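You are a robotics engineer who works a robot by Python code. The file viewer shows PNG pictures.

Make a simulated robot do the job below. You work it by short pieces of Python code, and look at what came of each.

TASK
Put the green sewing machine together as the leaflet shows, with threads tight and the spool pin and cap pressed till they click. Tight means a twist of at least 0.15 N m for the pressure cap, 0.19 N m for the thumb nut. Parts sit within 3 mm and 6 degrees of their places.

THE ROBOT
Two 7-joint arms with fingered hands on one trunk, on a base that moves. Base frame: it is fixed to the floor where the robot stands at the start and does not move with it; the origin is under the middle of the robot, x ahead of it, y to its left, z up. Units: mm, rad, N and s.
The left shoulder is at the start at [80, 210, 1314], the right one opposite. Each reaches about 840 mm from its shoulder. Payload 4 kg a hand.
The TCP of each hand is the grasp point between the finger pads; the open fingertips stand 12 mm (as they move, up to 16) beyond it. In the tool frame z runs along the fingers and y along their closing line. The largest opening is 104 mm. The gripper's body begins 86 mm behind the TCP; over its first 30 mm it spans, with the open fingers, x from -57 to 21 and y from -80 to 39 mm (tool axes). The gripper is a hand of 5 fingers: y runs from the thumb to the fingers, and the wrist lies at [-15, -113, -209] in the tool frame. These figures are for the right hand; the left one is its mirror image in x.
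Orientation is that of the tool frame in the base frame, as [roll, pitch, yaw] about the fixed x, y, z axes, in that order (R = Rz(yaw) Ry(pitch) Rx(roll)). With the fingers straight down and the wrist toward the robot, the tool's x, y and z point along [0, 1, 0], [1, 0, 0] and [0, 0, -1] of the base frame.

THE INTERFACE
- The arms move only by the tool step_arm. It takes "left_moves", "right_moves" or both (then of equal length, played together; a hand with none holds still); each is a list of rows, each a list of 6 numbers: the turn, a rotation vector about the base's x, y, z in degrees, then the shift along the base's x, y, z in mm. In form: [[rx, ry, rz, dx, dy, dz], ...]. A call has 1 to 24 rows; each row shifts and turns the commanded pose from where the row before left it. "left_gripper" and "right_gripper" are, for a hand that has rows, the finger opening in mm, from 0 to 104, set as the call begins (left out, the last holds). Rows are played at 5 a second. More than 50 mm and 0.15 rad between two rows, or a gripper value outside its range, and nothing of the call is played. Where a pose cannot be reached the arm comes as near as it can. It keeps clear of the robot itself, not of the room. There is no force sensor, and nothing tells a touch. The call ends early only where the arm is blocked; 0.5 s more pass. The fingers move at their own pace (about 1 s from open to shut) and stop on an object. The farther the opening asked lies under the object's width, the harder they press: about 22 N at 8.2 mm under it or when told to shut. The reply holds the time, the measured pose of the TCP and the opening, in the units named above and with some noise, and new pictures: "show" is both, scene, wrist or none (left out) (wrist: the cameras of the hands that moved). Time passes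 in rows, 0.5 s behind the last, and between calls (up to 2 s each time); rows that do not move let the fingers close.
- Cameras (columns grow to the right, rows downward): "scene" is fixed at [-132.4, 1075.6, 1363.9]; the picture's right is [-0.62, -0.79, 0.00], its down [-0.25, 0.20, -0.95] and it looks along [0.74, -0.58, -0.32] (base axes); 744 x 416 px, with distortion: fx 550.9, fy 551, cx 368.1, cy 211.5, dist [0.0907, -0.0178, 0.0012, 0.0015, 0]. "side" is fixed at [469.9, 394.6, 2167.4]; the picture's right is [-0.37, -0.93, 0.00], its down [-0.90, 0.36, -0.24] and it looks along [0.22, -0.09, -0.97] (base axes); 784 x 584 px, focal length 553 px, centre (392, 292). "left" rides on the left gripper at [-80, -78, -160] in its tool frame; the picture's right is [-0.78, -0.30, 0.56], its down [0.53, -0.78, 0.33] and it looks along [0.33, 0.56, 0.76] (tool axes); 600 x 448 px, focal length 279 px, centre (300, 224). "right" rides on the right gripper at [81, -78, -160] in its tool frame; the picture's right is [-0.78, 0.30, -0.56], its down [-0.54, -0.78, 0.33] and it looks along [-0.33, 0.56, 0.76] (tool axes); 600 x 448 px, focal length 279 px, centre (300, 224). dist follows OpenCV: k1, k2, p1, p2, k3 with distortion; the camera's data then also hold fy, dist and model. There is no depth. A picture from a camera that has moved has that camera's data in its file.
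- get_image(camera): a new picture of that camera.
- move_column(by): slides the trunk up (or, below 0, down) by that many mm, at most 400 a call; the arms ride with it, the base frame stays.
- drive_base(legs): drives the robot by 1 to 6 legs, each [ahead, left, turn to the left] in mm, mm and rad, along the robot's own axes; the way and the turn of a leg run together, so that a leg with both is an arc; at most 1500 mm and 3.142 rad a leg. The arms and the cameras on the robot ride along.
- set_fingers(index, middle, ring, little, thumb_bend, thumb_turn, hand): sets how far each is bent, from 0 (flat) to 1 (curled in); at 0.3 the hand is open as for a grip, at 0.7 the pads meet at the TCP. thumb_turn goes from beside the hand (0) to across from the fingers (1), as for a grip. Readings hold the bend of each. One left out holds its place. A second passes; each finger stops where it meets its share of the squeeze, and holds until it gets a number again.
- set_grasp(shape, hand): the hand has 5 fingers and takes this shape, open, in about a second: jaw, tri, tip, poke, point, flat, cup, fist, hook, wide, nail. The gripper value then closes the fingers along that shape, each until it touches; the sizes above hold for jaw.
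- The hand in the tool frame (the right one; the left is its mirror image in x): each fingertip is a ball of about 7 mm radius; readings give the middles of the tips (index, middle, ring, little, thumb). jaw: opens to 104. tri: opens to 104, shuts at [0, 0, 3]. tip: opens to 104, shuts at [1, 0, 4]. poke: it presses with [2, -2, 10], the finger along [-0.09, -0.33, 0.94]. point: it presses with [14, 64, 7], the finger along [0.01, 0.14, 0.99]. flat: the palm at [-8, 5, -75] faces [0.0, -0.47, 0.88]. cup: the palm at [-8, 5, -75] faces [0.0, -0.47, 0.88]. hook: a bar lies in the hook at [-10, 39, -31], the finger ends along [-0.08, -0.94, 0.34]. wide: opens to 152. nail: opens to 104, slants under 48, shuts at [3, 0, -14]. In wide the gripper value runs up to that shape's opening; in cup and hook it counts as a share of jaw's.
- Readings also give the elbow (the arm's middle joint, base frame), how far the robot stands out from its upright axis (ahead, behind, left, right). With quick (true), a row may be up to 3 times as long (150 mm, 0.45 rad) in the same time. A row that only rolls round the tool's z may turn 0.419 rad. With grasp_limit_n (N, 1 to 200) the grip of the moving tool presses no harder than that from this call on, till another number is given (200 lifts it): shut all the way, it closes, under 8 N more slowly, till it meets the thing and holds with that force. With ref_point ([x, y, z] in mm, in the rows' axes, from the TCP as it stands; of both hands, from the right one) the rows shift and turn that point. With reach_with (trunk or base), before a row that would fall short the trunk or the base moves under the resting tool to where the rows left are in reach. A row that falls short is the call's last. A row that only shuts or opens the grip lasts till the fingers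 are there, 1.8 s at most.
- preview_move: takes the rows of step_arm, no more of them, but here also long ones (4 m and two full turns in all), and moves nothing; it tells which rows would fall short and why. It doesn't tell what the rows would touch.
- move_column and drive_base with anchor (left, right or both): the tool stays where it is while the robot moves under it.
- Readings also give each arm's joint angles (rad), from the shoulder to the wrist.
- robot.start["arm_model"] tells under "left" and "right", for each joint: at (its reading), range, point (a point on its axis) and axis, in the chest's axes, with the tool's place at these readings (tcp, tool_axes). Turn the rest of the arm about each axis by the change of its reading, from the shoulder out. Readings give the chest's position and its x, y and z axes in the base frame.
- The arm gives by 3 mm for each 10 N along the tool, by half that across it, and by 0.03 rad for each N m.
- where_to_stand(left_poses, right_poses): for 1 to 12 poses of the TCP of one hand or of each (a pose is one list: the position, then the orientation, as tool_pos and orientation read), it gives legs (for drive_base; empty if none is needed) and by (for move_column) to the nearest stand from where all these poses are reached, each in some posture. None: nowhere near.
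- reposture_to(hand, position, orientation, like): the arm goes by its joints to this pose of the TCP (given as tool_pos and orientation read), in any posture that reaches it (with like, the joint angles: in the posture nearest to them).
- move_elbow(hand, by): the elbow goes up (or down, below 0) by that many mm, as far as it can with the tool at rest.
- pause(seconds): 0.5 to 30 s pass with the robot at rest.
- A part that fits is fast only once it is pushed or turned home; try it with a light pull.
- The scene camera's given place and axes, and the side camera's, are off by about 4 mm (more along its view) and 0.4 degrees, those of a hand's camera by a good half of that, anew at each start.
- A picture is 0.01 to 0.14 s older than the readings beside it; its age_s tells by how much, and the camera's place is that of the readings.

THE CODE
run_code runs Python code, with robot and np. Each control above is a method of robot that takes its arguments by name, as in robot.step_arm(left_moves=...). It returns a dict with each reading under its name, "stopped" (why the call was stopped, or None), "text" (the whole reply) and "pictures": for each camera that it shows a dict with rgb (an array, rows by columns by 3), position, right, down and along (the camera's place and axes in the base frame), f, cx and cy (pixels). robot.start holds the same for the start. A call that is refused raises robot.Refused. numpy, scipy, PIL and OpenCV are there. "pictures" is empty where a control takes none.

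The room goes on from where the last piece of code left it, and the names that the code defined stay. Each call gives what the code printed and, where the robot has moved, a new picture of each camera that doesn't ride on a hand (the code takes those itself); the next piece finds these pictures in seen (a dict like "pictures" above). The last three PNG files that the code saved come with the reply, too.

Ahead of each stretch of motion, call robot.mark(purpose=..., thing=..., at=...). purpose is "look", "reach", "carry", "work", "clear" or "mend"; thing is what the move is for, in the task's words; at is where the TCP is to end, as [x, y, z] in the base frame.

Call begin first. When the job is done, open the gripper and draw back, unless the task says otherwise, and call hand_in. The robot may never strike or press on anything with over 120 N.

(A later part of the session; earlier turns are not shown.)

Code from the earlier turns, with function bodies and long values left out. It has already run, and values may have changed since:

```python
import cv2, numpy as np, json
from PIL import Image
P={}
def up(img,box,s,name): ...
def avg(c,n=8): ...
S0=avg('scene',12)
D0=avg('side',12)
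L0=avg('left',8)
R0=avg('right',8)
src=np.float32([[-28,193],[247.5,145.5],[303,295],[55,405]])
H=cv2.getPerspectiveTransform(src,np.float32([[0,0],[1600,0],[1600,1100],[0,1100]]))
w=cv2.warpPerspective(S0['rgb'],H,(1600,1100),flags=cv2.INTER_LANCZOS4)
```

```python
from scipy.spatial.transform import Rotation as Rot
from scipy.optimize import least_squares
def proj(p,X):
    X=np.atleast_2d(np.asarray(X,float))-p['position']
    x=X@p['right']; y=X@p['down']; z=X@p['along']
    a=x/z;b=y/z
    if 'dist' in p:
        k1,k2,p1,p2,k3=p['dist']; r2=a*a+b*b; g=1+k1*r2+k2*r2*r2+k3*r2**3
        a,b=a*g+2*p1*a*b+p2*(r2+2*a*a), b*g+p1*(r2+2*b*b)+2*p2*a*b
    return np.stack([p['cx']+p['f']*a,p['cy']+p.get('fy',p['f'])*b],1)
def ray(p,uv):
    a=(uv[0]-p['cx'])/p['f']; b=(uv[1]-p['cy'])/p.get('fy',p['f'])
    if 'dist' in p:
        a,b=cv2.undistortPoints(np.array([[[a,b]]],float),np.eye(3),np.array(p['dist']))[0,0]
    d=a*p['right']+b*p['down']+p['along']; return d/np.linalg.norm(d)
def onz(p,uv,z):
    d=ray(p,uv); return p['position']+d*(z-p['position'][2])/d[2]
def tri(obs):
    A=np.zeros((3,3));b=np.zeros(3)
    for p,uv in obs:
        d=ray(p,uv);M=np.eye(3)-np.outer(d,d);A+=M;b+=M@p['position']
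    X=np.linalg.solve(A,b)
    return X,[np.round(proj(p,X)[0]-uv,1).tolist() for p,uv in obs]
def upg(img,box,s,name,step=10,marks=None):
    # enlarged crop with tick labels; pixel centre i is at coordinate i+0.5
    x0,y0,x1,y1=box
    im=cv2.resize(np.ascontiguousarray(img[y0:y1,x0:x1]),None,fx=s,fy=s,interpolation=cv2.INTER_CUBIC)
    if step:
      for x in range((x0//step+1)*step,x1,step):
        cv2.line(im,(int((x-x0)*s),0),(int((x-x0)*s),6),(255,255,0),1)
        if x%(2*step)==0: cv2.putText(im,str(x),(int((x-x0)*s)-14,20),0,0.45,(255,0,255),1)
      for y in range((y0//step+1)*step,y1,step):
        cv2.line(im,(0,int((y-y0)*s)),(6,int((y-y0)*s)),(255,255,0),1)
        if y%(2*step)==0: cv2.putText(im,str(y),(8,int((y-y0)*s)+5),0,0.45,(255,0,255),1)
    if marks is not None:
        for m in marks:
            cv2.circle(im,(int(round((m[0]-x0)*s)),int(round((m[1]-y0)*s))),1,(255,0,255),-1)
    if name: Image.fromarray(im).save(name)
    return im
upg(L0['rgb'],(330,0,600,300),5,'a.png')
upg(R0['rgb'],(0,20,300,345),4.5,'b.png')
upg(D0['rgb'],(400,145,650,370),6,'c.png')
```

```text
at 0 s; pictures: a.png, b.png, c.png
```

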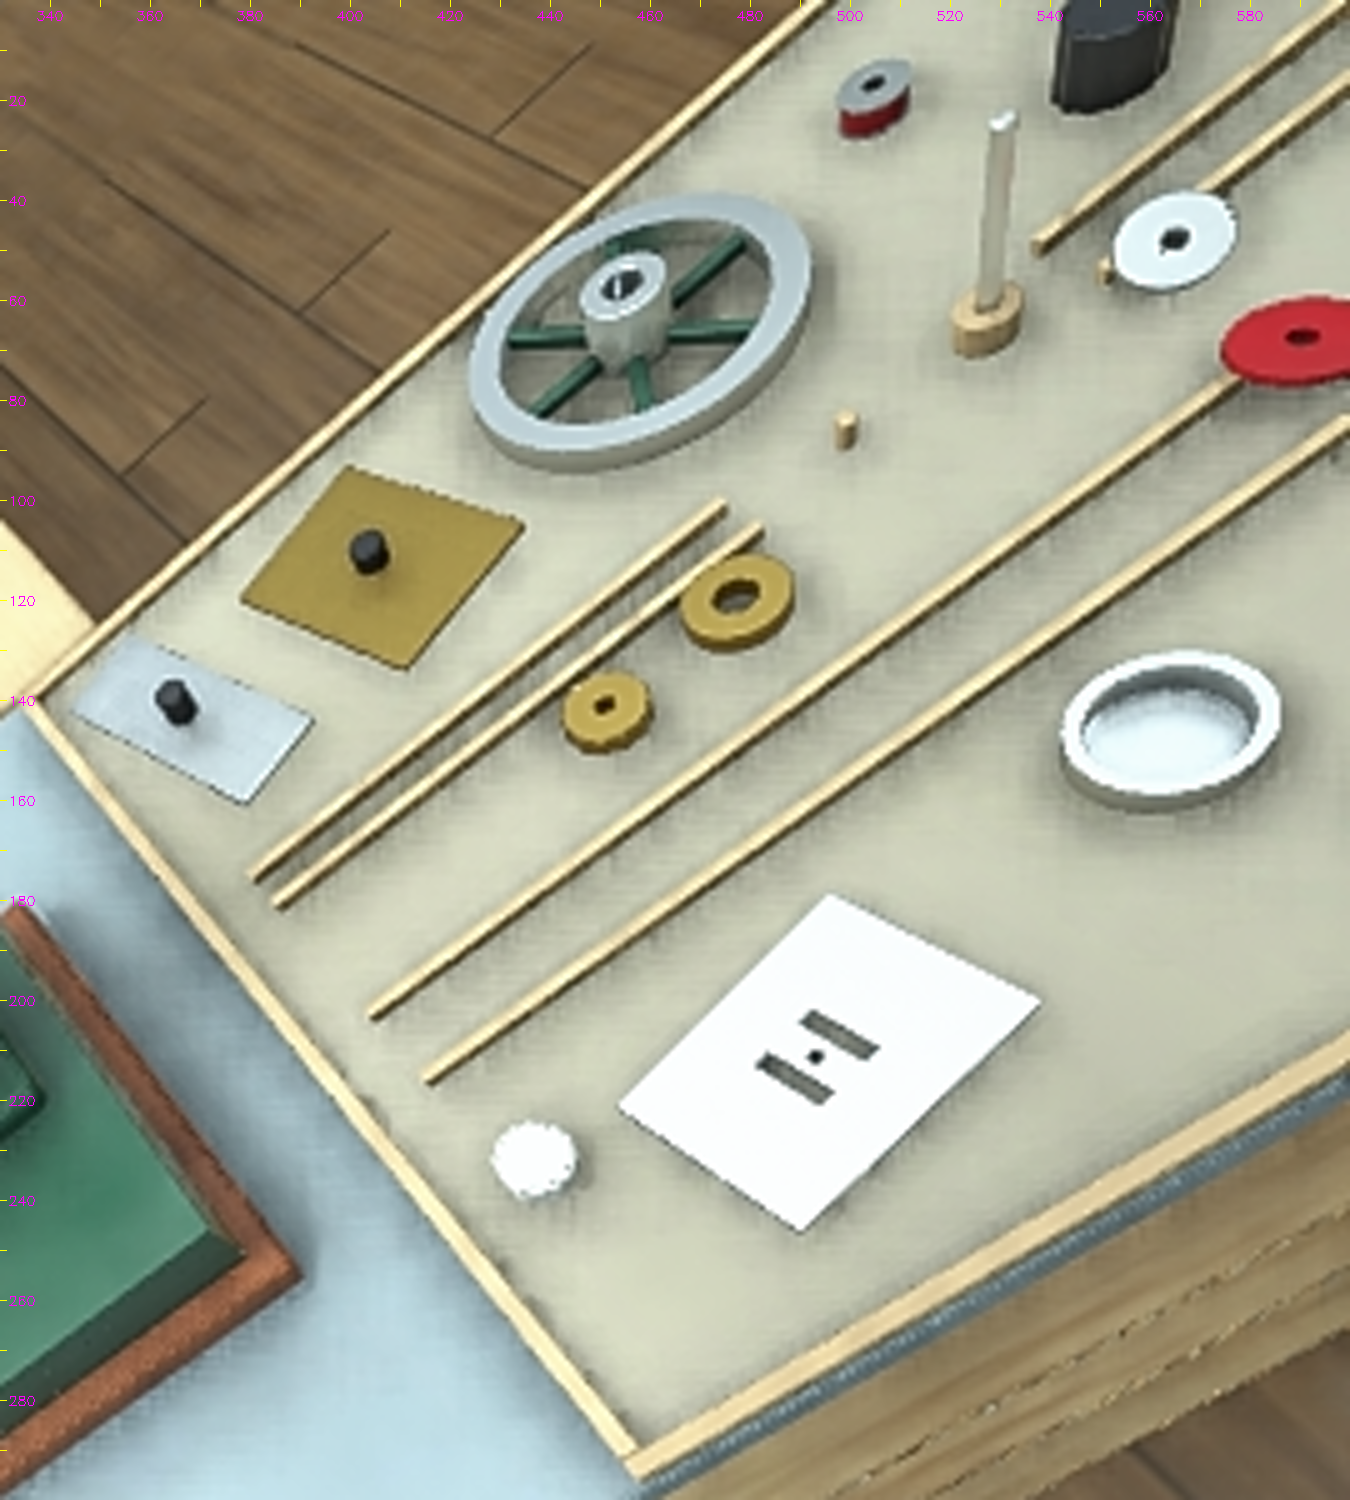

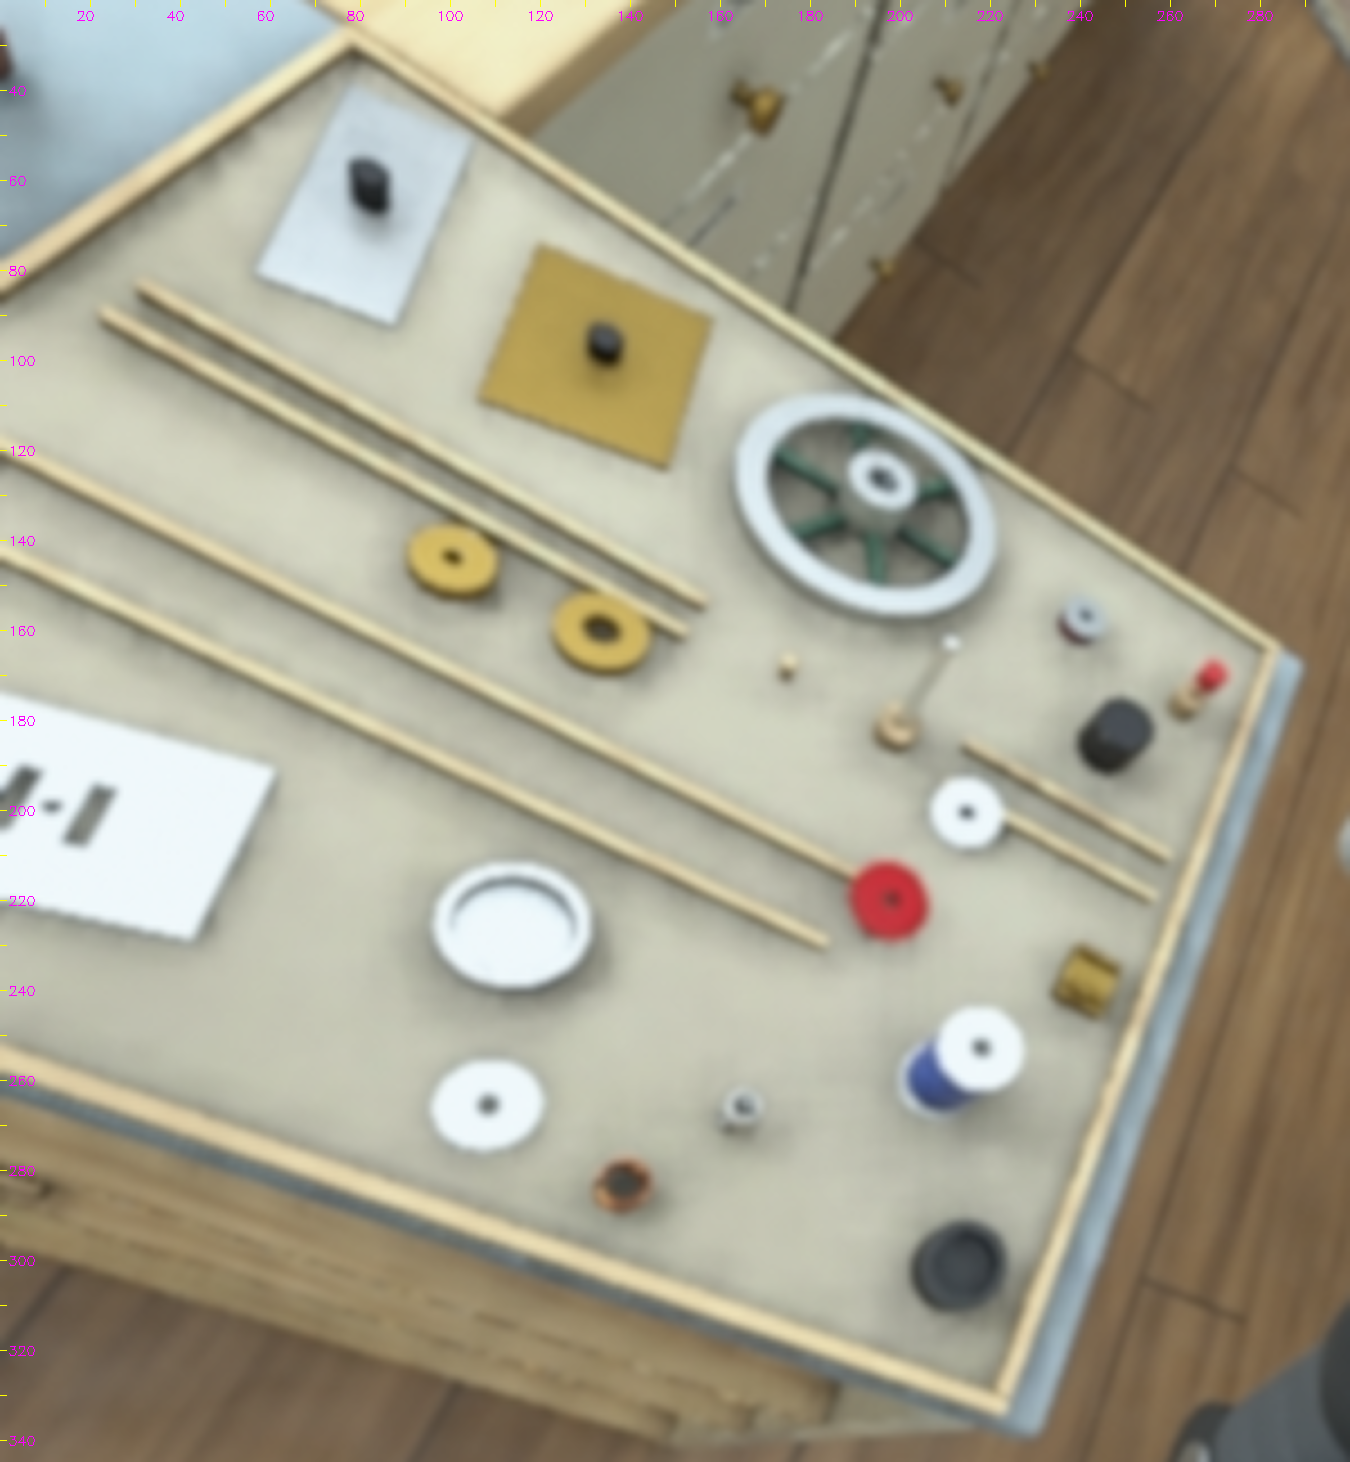

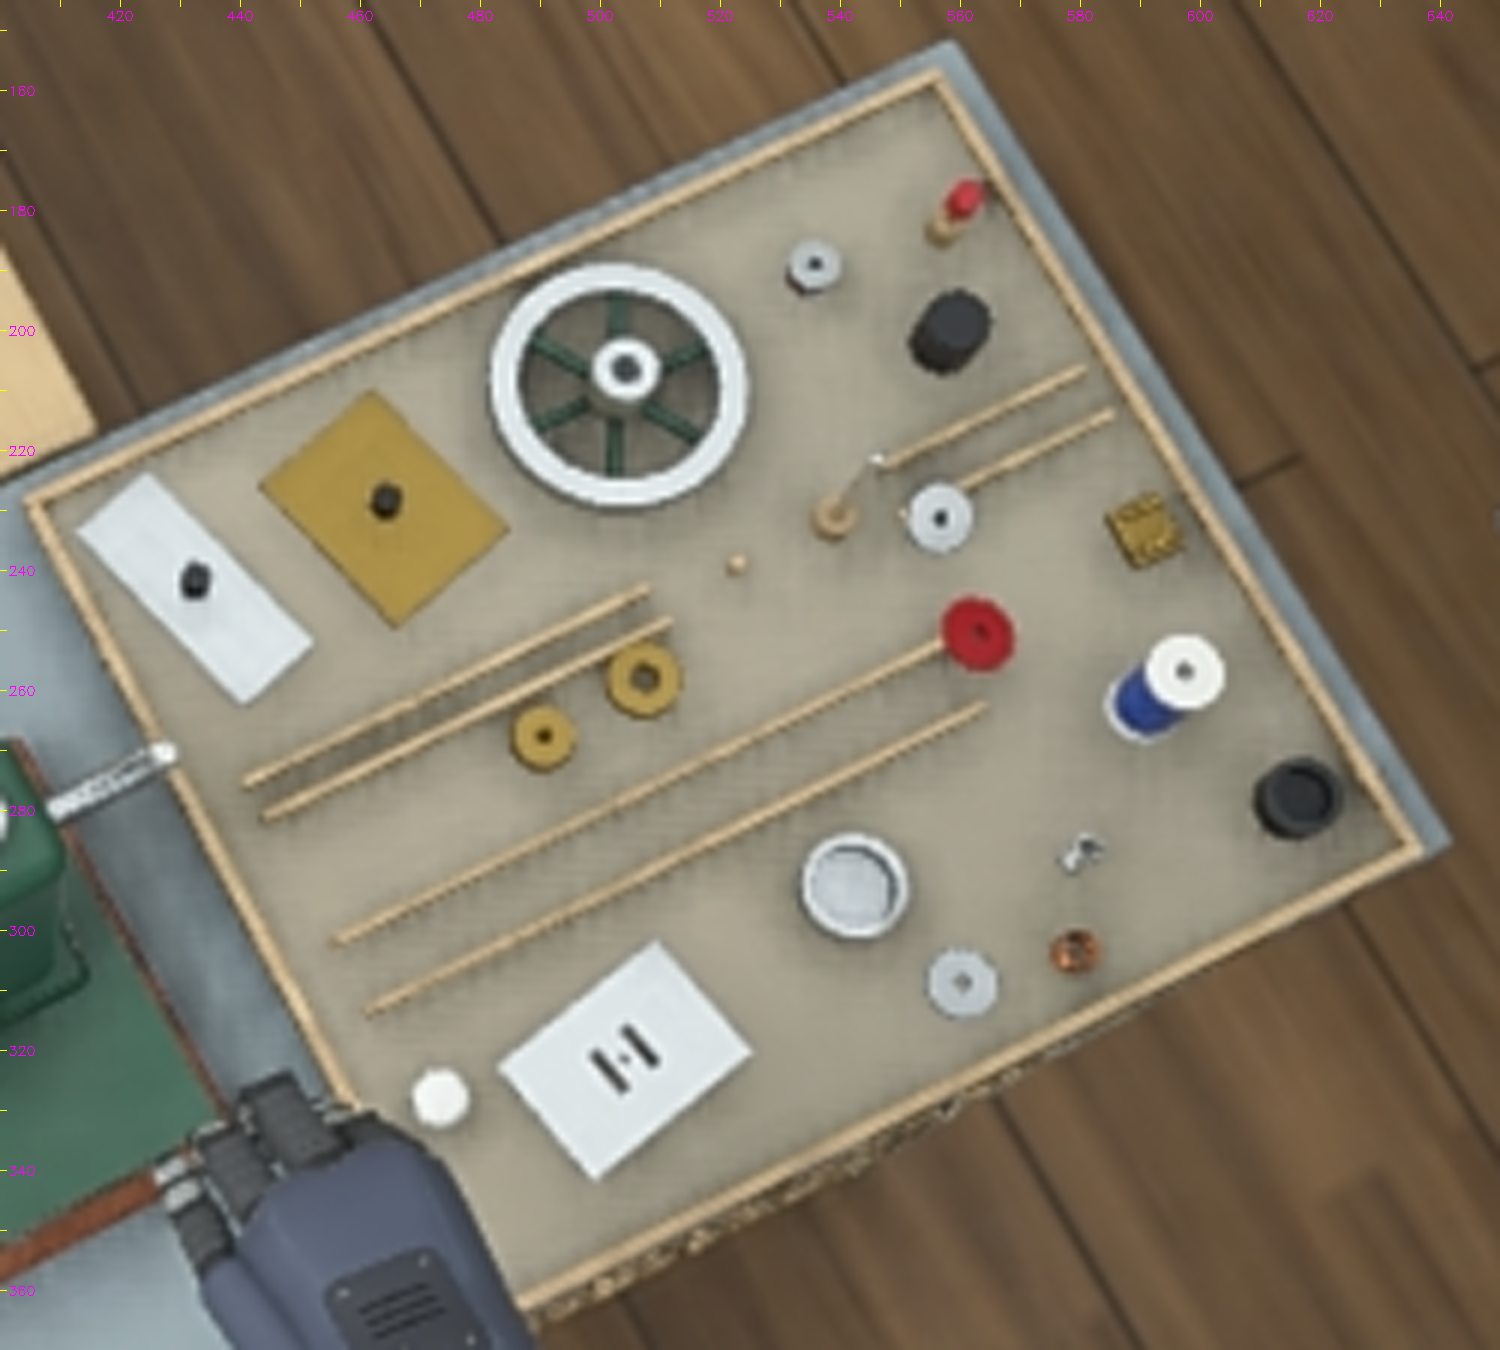

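```python
cl=lambda x,y:(330+x/5,y/5); cr=lambda x,y:(x/4.5,20+y/4.5); cd=lambda x,y:(400+x/6,145+y/6); cs=lambda x,y:(285+x/5,130+y/5); cm=lambda x,y:(260+x/7,250+y/7)
OB={
'np1':dict(L=cl(830,893),D=cd(657,940),S=cs(1146,502),R=cr(277,768)),
'np2':dict(L=cl(1042,1000),D=cd(753,1052),S=cs(1263,525),R=cr(194,941)),
'np3':dict(L=cl(801,1232),D=cd(596,1180),S=cs(1197,585)),
'np4':dict(L=cl(617,1105),D=cd(497,1069),S=cs(1078,558)),
'nph':dict(L=cl(816,1057),D=cd(625,1059),R=cr(52,806)),
'sp1':dict(L=cl(349,465),D=cd(372,389),R=cr(713,319)),
'sp2':dict(L=cl(525,523),D=cd(509,529),R=cr(667,470),S=cs(888,403)),
'sp3':dict(L=cl(405,669),D=cd(396,628),R=cr(477,399),S=cs(840,440)),
'sp4':dict(L=cl(240,599),D=cd(259,487),R=cr(539,243)),
'spk':dict(L=cl(368,545),D=cd(387,496),R=cr(604,337),S=cs(793,388)),
'fp1':dict(L=cl(128,634),D=cd(149,472),R=cr(474,141)),
'fp2':dict(L=cl(314,718),D=cd(314,643),R=cr(396,326)),
'fp3':dict(L=cl(245,804),D=cd(243,704),R=cr(255,272)),
'fp4':dict(L=cl(72,708),D=cd(77,531),R=cr(353,84)),
'fpk':dict(L=cl(171,692),D=cd(197,575),R=cr(367,171)),
'hub':dict(L=cl(622,284),D=cd(626,369),R=cr(882,479),S=cs(918,323)),
'bobbin':dict(L=cl(873,83),D=cd(815,263),R=cr(1085,615),S=cs(1007,313)),
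'disc1':dict(L=cl(1175,239),D=cd(941,518),R=cr(967,812),S=cs(1175,366)),
'felt':dict(L=cl(1302,337),D=cd(980,632),R=cr(892,899),S=cs(1248,393)),
'disc2':dict(D=cd(963,982),R=cr(488,1105),S=cs(1386,491)),
'collar':dict(L=cl(737,596),D=cd(646,677),R=cr(602,628),S=cs(1036,424)),
'nut':dict(L=cl(604,706),D=cd(544,736),R=cr(452,557),S=cs(984,444)),
'pin':dict(L=cl(1003,121),D=cd(877,459),R=cr(951,642),S=cs(1114,250)),
'peg':dict(L=cl(847,415),D=cd(738,562),R=cr(788,661),S=cs(1058,385)),
'hook':dict(L=cl(1171,723),D=cd(855,885),R=cr(512,924),S=cs(1265,458)),
'spool':dict(D=cd(1185,671),R=cr(981,1047),S=cs(1397,320)),
'pspring':dict(D=cd(1088,846),R=cr(744,1106),S=cs(1409,410)),
'tspring':dict(D=cd(1078,949),R=cr(624,1181),S=cs(1451,458)),
'case':dict(D=cd(1304,792),R=cr(963,1261)),
'pcap':dict(D=cd(960,318),R=cr(1124,727),S=cs(1118,293)),
'cotter':dict(D=cd(968,193),R=cr(1213,672),S=cs(1081,249)),
'cap':dict(L=cl(536,1155),D=cd(441,1096),S=cs(1044,552)),
'dog':dict(D=cd(1146,529),R=cr(1088,979),S=cs(1316,350)),
'boss':dict(D=cm(940,219),S=cs(633,50),L=(236.5,164.5)),
'bush':dict(D=cm(247,570),S=cs(260,112)),
'stud':dict(D=cm(457,449),S=cs(384,57)),
'shaft':dict(D=cm(1183,140),S=cs(755,143),L=(306,146)),
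'bedFL':dict(D=cm(356,1047),S=cs(351,737)),
'bedFR':dict(L=cl(207,1226),S=cs(884,515)),
'trayFL':dict(L=cl(640,1465),S=cs(1168,643)),
'trayBL':dict(L=cl(28,700),D=cd(30,502),R=cr(352,38)),
'trayBR':dict(D=cd(936,76),R=cr(1276,648),S=cs(1027,272)),
'trayFR':dict(D=cd(1416,848),R=cr(1004,1408)),
}
def adj(p,d):
    q=dict(p); Rm=Rot.from_rotvec(d[3:6]).as_matrix()
    q['position']=p['position']+d[:3]
    for k in ['right','down','along']: q[k]=Rm@p[k]
    return q
C0=dict(L=L0,R=R0,D=D0,S=S0)
names=list(OB); X0=np.array([tri([(C0[c],uv) for c,uv in OB[n].items()])[0] for n in names])
def res(v):
    cams={c:adj(C0[c],v[6*i:6*i+6]) for i,c in enumerate('LRDS')}
    X=v[24:].reshape(-1,3); r=[]
    for n,x in zip(names,X):
        for c,uv in OB[n].items(): r+=list((proj(cams[c],x)[0]-uv)/0.4)
    for i,c in enumerate('LRDS'):
        s=(1.5,0.003) if c in 'LR' else (4,0.005)
        r+=list(v[6*i:6*i+3]/s[0])+list(v[6*i+3:6*i+6]/s[1])
    return np.array(r)
o=least_squares(res,np.r_[np.zeros(24),X0.ravel()],loss='soft_l1',x_scale=np.r_[np.tile([1,1,1,.002,.002,.002],4),np.ones(X0.size)])
print(np.round(o.x[:24].reshape(4,6),4))
C1={c:adj(C0[c],o.x[6*i:6*i+6]) for i,c in enumerate('LRDS')}
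W={}
for n in names:
    X,e=tri([(C1[c],uv) for c,uv in OB[n].items()]); W[n]=X; print(n,np.round(X,1),e)
```

```text
[[ 3.9670e-01 -1.5710e-01  3.6010e-01  1.2000e-03 -2.0000e-04 -4.0000e-04]
 [-3.5270e-01  7.1800e-02  3.3890e-01 -2.5000e-03  2.0000e-04 -1.2000e-03]
 [ 9.8430e-01 -1.9169e+00 -3.5715e+00  5.1000e-03  1.0000e-03  5.1000e-03]
 [-1.3068e+00  2.8661e+00 -2.5944e+00  1.6000e-03  1.0000e-04  2.6000e-03]]
np1 [633.8  37.2 888.7] [[0.4, -0.1], [-0.0, -0.1], [-0.4, -0.1], [-0.3, 0.5]]
np2 [579.3  20.3 888.8] [[0.4, -0.2], [0.1, -0.1], [0.0, 0.2], [-0.6, -0.4]]
np3 [556.1  98.3 886.4] [[0.1, -0.3], [-0.4, -0.0], [0.3, 0.0]]
np4 [610.2 115.2 886.6] [[0.4, 0.7], [0.1, -0.3], [-0.3, -0.1]]
nph [594.9  68.1 888.3] [[-0.0, -0.0], [0.0, -0.0], [-0.0, 0.0]]
sp1 [887.3  50.1 887.6] [[-0.3, 0.1], [0.2, 0.0], [0.1, 0.1]]
sp2 [811.2  22.5 887.7] [[0.1, -0.0], [0.0, 0.1], [0.1, -0.4], [0.0, 0.2]]
sp3 [790.   81.4 886.2] [[0.1, 0.1], [-0.0, 0.0], [0.1, -0.0], [-0.1, -0.1]]
sp4 [865.8 109.4 887.2] [[0.1, 0.0], [0.1, -0.2], [-0.3, -0.0]]
spk [839.   65.9 897.8] [[-0.3, -0.1], [-0.0, 0.3], [0.5, -0.1], [0.1, 0.1]]
fp1 [887.8 149.7 888. ] [[0.5, -0.3], [-0.3, -0.0], [-0.4, -0.2]]
fp2 [796.1 114.7 886.7] [[0.0, -0.1], [-0.0, 0.0], [-0.1, 0.0]]
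fp3 [782.3 151.4 886.8] [[-0.1, -0.2], [-0.1, 0.3], [0.3, 0.1]]
fp4 [875.1 185.5 887.4] [[-0.2, -0.1], [0.1, -0.1], [-0.1, 0.3]]
fpk [834.9 150.6 902.1] [[-0.2, 0.0], [0.0, 0.3], [0.5, -0.0]]
hub [850.4 -41.3 911.7] [[0.2, 0.3], [-0.2, -0.1], [0.1, 0.1], [-0.1, -0.2]]
bobbin [ 869.3 -138.   895.1] [[0.4, 0.4], [-0.2, 0.0], [0.2, 0.3], [-0.2, -0.3]]
disc1 [ 751.5 -140.4  891.4] [[-0.1, 0.1], [-0.2, -0.2], [-0.1, 0.1], [0.3, -0.0]]
felt [ 701.8 -134.7  890.4] [[0.4, 0.1], [-0.1, -0.1], [-0.0, 0.3], [-0.2, -0.1]]
disc2 [574.2 -67.9 887.5] [[0.1, 0.1], [0.1, -0.1], [-0.1, 0.0]]
collar [732.7  -1.3 893.1] [[0.0, -0.2], [-0.1, 0.1], [0.0, 0.4], [-0.2, -0.1]]
nut [725.1  46.5 894.3] [[0.1, -0.1], [-0.0, 0.0], [-0.0, -0.0], [-0.0, 0.0]]
pin [766.9 -99.7 960.2] [[-0.3, -0.5], [0.1, -0.3], [-0.5, -0.2], [0.3, 0.3]]
peg [763.  -55.3 895.5] [[-0.3, 0.8], [0.1, -0.1], [0.3, 0.1], [-0.1, -0.2]]
hook [624.1 -41.9 896.2] [[-0.5, 0.0], [0.0, 0.2], [0.3, 0.1], [-0.0, -0.0]]
spool [ 650.8 -183.7  933.7] [[-0.1, -0.1], [-0.1, 0.1], [0.0, 0.0]]
pspring [ 604.2 -129.6  907.5] [[0.2, -0.1], [-0.2, -0.4], [0.2, 0.2]]
tspring [ 569.5 -112.6  895.8] [[0.2, -0.1], [-0.3, 0.0], [-0.1, 0.1]]
case [ 593.  -219.5  902.3] [[-0.0, 0.2], [0.2, -0.1]]
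pcap [ 820.4 -175.8  910.1] [[-0.2, 0.4], [0.6, -0.5], [0.1, 0.2]]
cotter [ 864.8 -196.1  923.1] [[-0.2, 0.4], [0.6, -0.4], [0.1, 0.2]]
cap [606.9 142.  896.5] [[-0.5, -0.0], [0.1, -0.1], [0.2, 0.1]]
dog [ 715.5 -214.4  894.5] [[0.2, 0.0], [-0.0, -0.5], [0.2, 0.2]]
boss [ 722.3  293.8 1126.6] [[0.2, -0.3], [0.0, 0.1], [-0.3, 0.4]]
bush [ 697.5  504.2 1133.9] [[0.1, 0.0], [-0.1, 0.0]]
stud [ 705.4  439.9 1145.2] [[0.1, 0.0], [-0.1, 0.0]]
shaft [ 728.9  215.  1073.8] [[0.2, 0.9], [-0.8, -0.1], [0.7, -1.1]]
bedFL [587.6 544.7 930.7] [[-0.4, -0.1], [0.5, 0.1]]
bedFR [625.  229.7 930. ] [[0.1, 0.1], [-0.1, -0.0]]
trayFL [520.6 165.8 888.6] [[-0.2, -0.1], [0.1, 0.1]]
trayBL [893.5 198.8 887.9] [[0.0, 0.0], [0.0, -0.1], [-0.1, -0.0]]
trayBR [ 928.  -223.7  891.1] [[0.4, -0.0], [-0.3, 0.4], [-0.5, -0.2]]
trayFR [ 558.8 -261.7  880.2] [[0.0, -0.2], [-0.2, 0.2]]
at 0 s; pictures: none, as the robot has not moved
```

```python
th=np.radians(6.75)
mu=np.array([np.sin(th),-np.cos(th),0]); mv=np.array([np.cos(th),np.sin(th),0]); ez=np.array([0,0,1.])
MO=np.array([587.6,544.7,0])
def M(a,b,z): return MO+a*mu+b*mv+z*ez
def toM(X): d=np.asarray(X)-MO; return np.array([d@mu,d@mv,d[2]])
for n in ['boss','bush','stud','shaft','bedFL','bedFR']: print(n,toM(W[n]).round(1))
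def ortho(p,O,e1,e2,r1,r2,s,name=None,step=10,img=None):
    # plane view: columns along e1, rows against e2
    a=np.arange(r1[0],r1[1],1/s)+0.5/s; b=np.arange(r2[1],r2[0],-1/s)-0.5/s
    A,B=np.meshgrid(a,b); X=O+A.reshape(-1,1)*e1+B.reshape(-1,1)*e2
    uv=proj(p,X).reshape(A.shape+(2,)).astype(np.float32)-0.5
    im=cv2.remap(p['rgb'] if img is None else img,uv[...,0],uv[...,1],cv2.INTER_CUBIC)
    if step:
      for x in range(int(np.ceil(r1[0]/step))*step,int(r1[1]),step):
        c=int((x-r1[0])*s); cv2.line(im,(c,0),(c,7),(255,255,0),1); cv2.line(im,(c,im.shape[0]-7),(c,im.shape[0]),(255,255,0),1)
        if x%(2*step)==0: cv2.putText(im,str(x),(c-12,20),0,0.45,(255,0,255),1)
      for y in range(int(np.ceil(r2[0]/step))*step,int(r2[1]),step):
        c=int((r2[1]-y)*s); cv2.line(im,(0,c),(7,c),(255,255,0),1); cv2.line(im,(im.shape[1]-7,c),(im.shape[1],c),(255,255,0),1)
        if y%(2*step)==0: cv2.putText(im,str(y),(9,c+5),0,0.45,(255,0,255),1)
    if name: Image.fromarray(im).save(name)
    return im
def gam(im,g=0.6): return (255*(im/255.)**g).astype(np.uint8)
i1=ortho(C1['D'],M(0,0,930.5),mu,mv,(-20,130),(-15,190),5,img=gam(D0['rgb']))
i2=ortho(C1['S'],M(0,0,930.5),mu,mv,(-20,130),(-15,190),5,img=gam(S0['rgb']))
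Image.fromarray(np.hstack([i1,i2])).save('a.png')
upg(gam(S0['rgb']),(290,140,400,305),8,'b.png')
ortho(C1['S'],M(0,104,0),mu,ez,(-40,380),(870,1170),3.5,'c.png',img=gam(S0['rgb']))
```

```text
boss [ 265.   104.3 1126.6]
bush [  53.1  104.3 1133.9]
stud [ 118.   104.7 1145.2]
shaft [ 344.   101.5 1073.8]
bedFL [  0.   -0.  930.7]
bedFR [3.172e+02 1.000e-01 9.300e+02]
at 0 s; pictures: a.png, b.png, c.png
```

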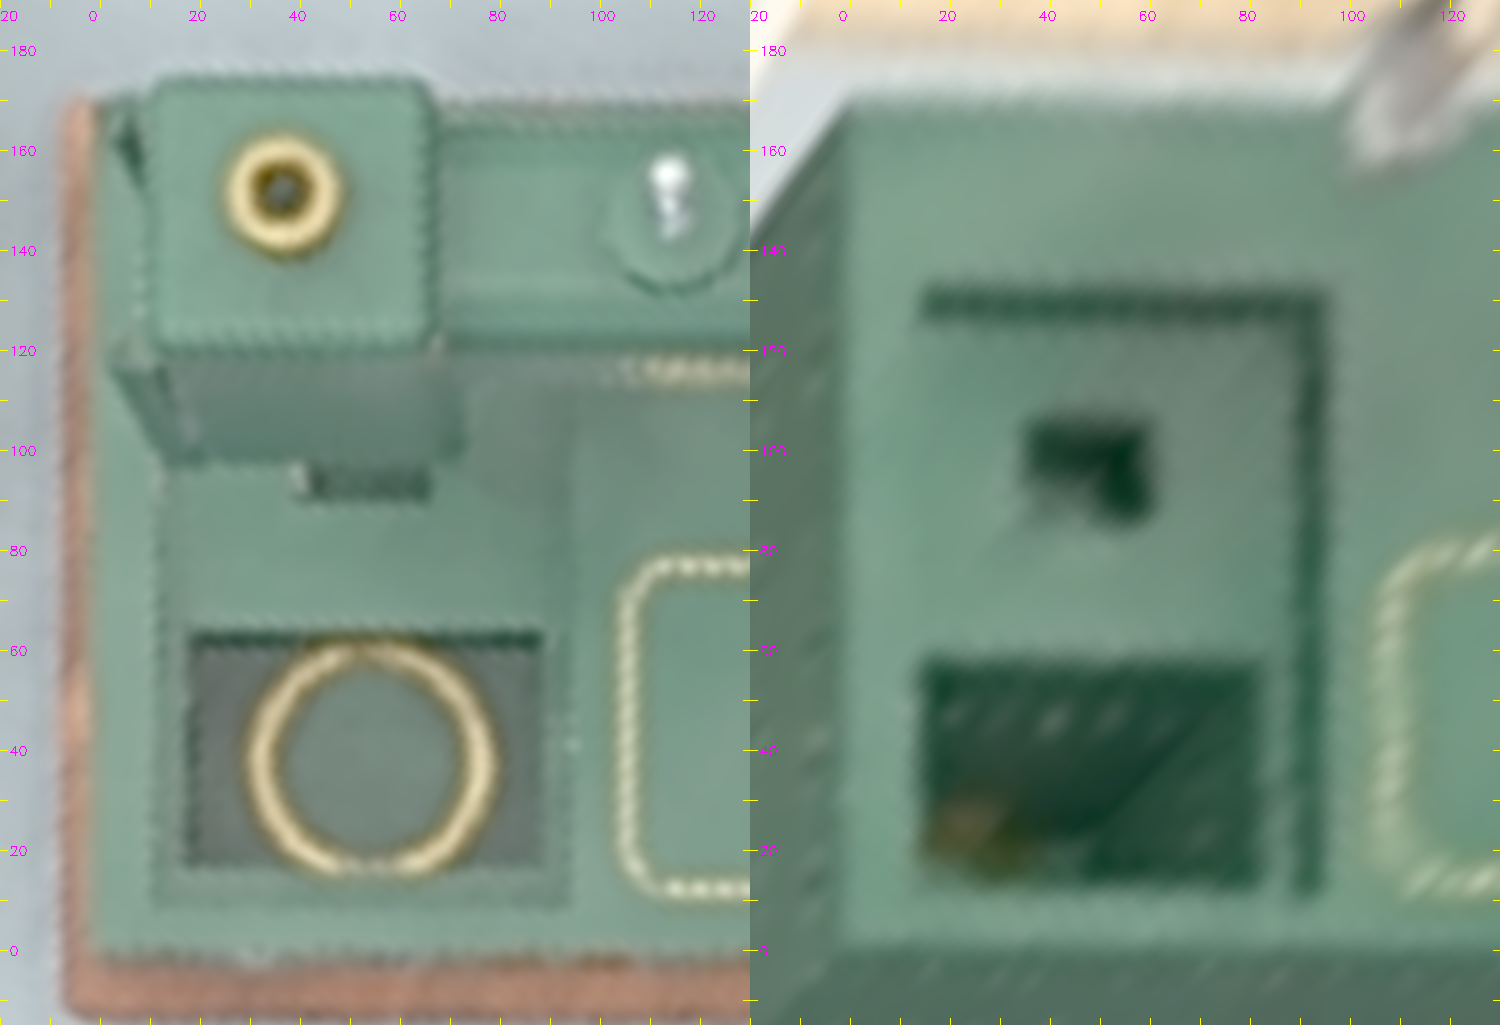

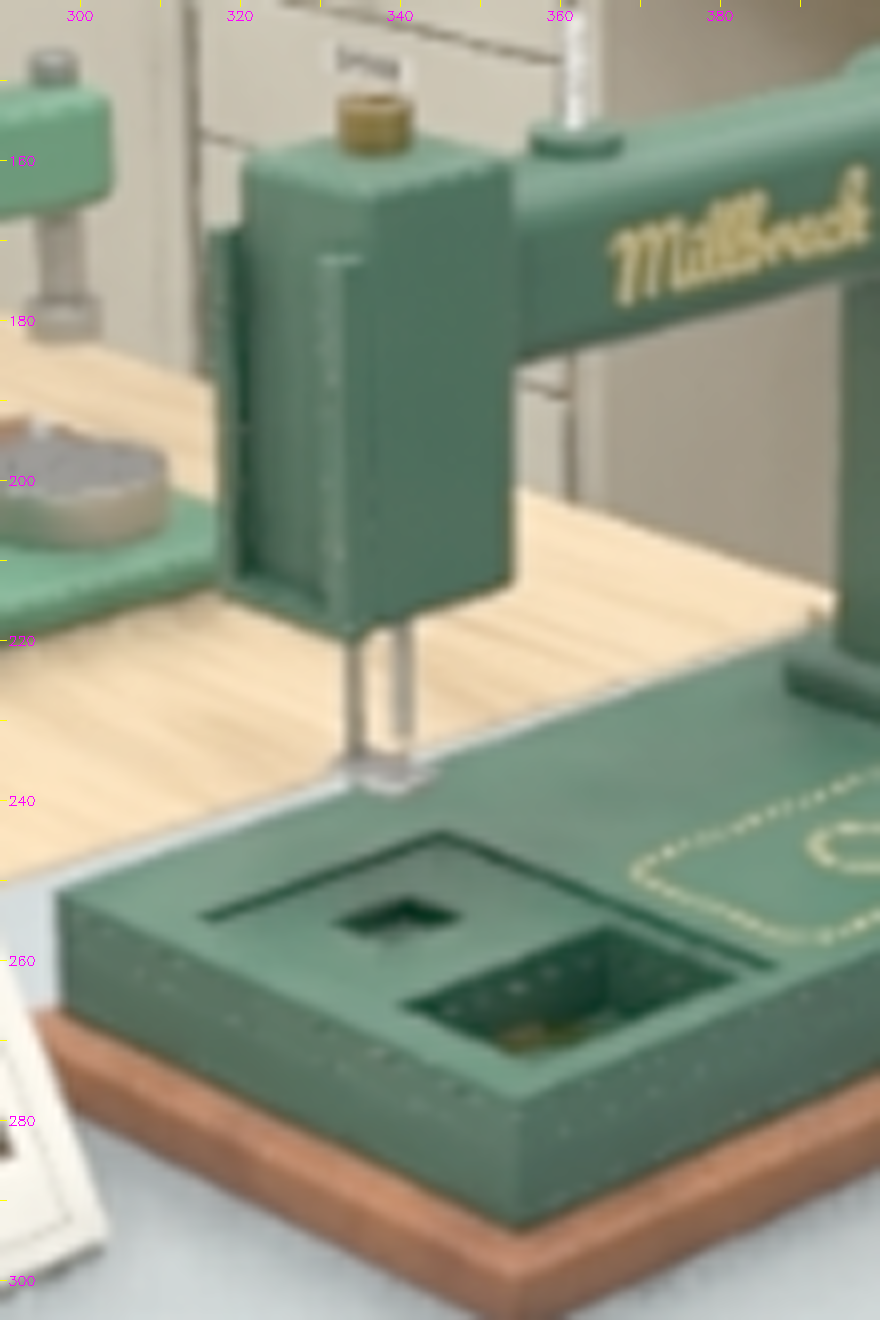

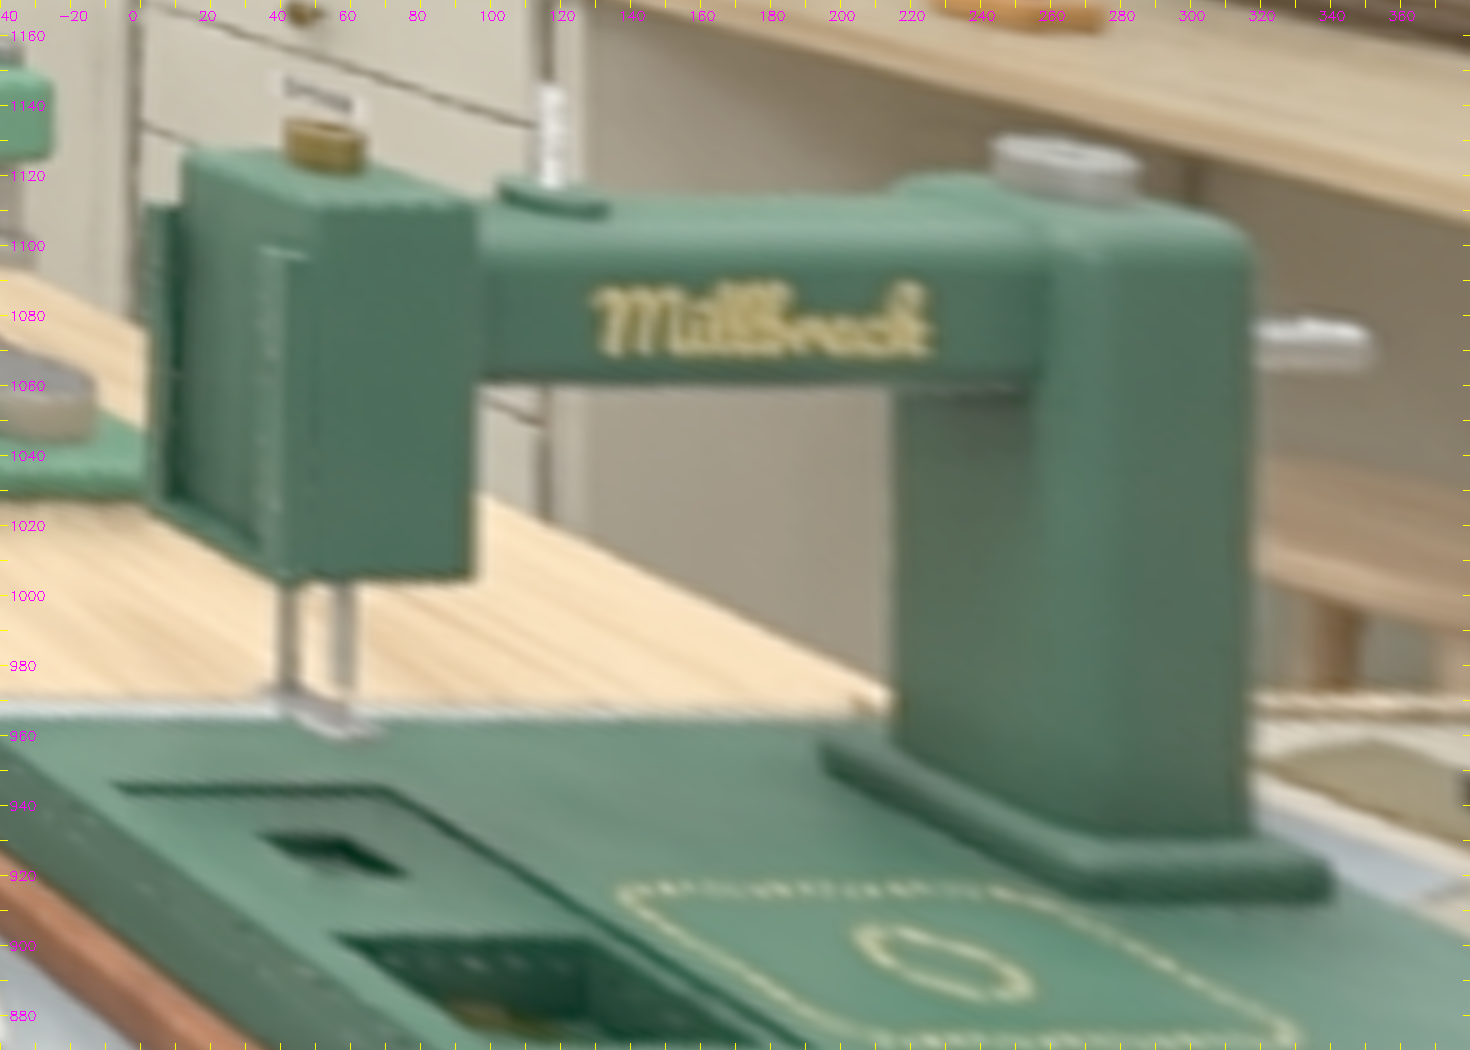

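```python
import time
D,S=C1['D'],C1['S']
for n,a,b in [('leafTR',(213,295),(247.5,145.5)),('leafBR',(276.5,376),(303,295)),('leafBL',(108,470),(55,405))]:
    X,e=tri([(D,a),(S,b)]); print(n,X.round(0),toM(X).round(0),e)
for uv in [(132,544),(400,412),(642,286),(558,152),(415,217)]:
    print(uv,onz(D,uv,880).round(0))
print('base front',[onz(D,uv,250).round(0) for uv in [(545,432),(608,455),(636,520),(475,525)]])
print('press handle',tri([(D,(348,44)),(S,(331,42))]))
upg(S0['rgb'],(440,0,744,240),5,'a.png')
upg(D0['rgb'],(400,180,784,584),3.5,'b.png')
AM=robot.start['arm_model']
def fk_chest(hand,q):
    m=AM[hand]; Rm=np.eye(3); t=np.zeros(3); pts=[]; ax=[]
    for i in range(7):
        p=np.array(m['point'][i]); a=np.array(m['axis'][i]); a=a/np.linalg.norm(a)
        pts.append(Rm@p+t); ax.append(Rm@a)
        Ri=Rot.from_rotvec(a*(q[i]-m['at'][i])).as_matrix()
        t=t+Rm@(p-Ri@p); Rm=Rm@Ri
    return Rm@np.array(m['tcp'])+t, Rm@np.array(m['tool_axes']).T, np.array(pts), np.array(ax)
for h in ['left','right']:
    print(h,fk_chest(h,robot.start[h+'_joint angles'])[:2])
    p=np.array(AM[h]['point']); print(np.linalg.norm(p[3]-p[1]),np.linalg.norm(p[5]-p[3]))
print([a for a in dir(robot) if not a.startswith('_')])
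```

```text
leafTR [ 819.  626. 1142.] [ -53.  239. 1142.] [[0.3, 0.1], [-0.4, -0.1]]
leafBR [671. 606. 882.] [-51.  90. 882.] [[0.1, 0.0], [-0.1, 0.0]]
leafBL [ 611. 1019.  882.] [-468.   79.  882.] [[0.3, 0.0], [-0.6, -0.1]]
(132, 544) [ 444. 1011.  880.]
(400, 412) [492. 371. 880.]
(642, 286) [ 554. -275.  880.]
(558, 152) [ 945. -240.  880.]
(415, 217) [915. 163. 880.]
base front [array([263., -68., 250.]), array([ 120., -231.,  250.]), array([ -94., -224.,  250.]), array([ 82., 266., 250.])]
press handle (array([1111.34040864,  229.40020018, 1312.86176331]), [[-0.1, -0.1], [0.0, 0.0]])
left (array([ 518.66960448,  237.12457119, -147.26447552]), array([[ 4.71174421e-04,  9.99994068e-01,  5.88922279e-03],
       [ 9.99998691e-01, -4.79826693e-04,  1.54845356e-03],
       [ 1.55123727e-03,  5.88848617e-03, -9.99992985e-01]]))
300.66296745691847 300.6302213683781
right (array([ 552.15151685, -193.67590866, -120.9888819 ]), array([[-1.13705103e-05,  1.00000307e+00,  4.35408636e-03],
       [ 9.99998954e-01,  8.60456116e-06,  1.78227965e-03],
       [ 1.78372483e-03,  4.35380664e-03, -1.00000193e+00]]))
300.71469867633675 300.68282292142993
['Refused', 'start']
at 0 s; pictures: a.png, b.png
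```

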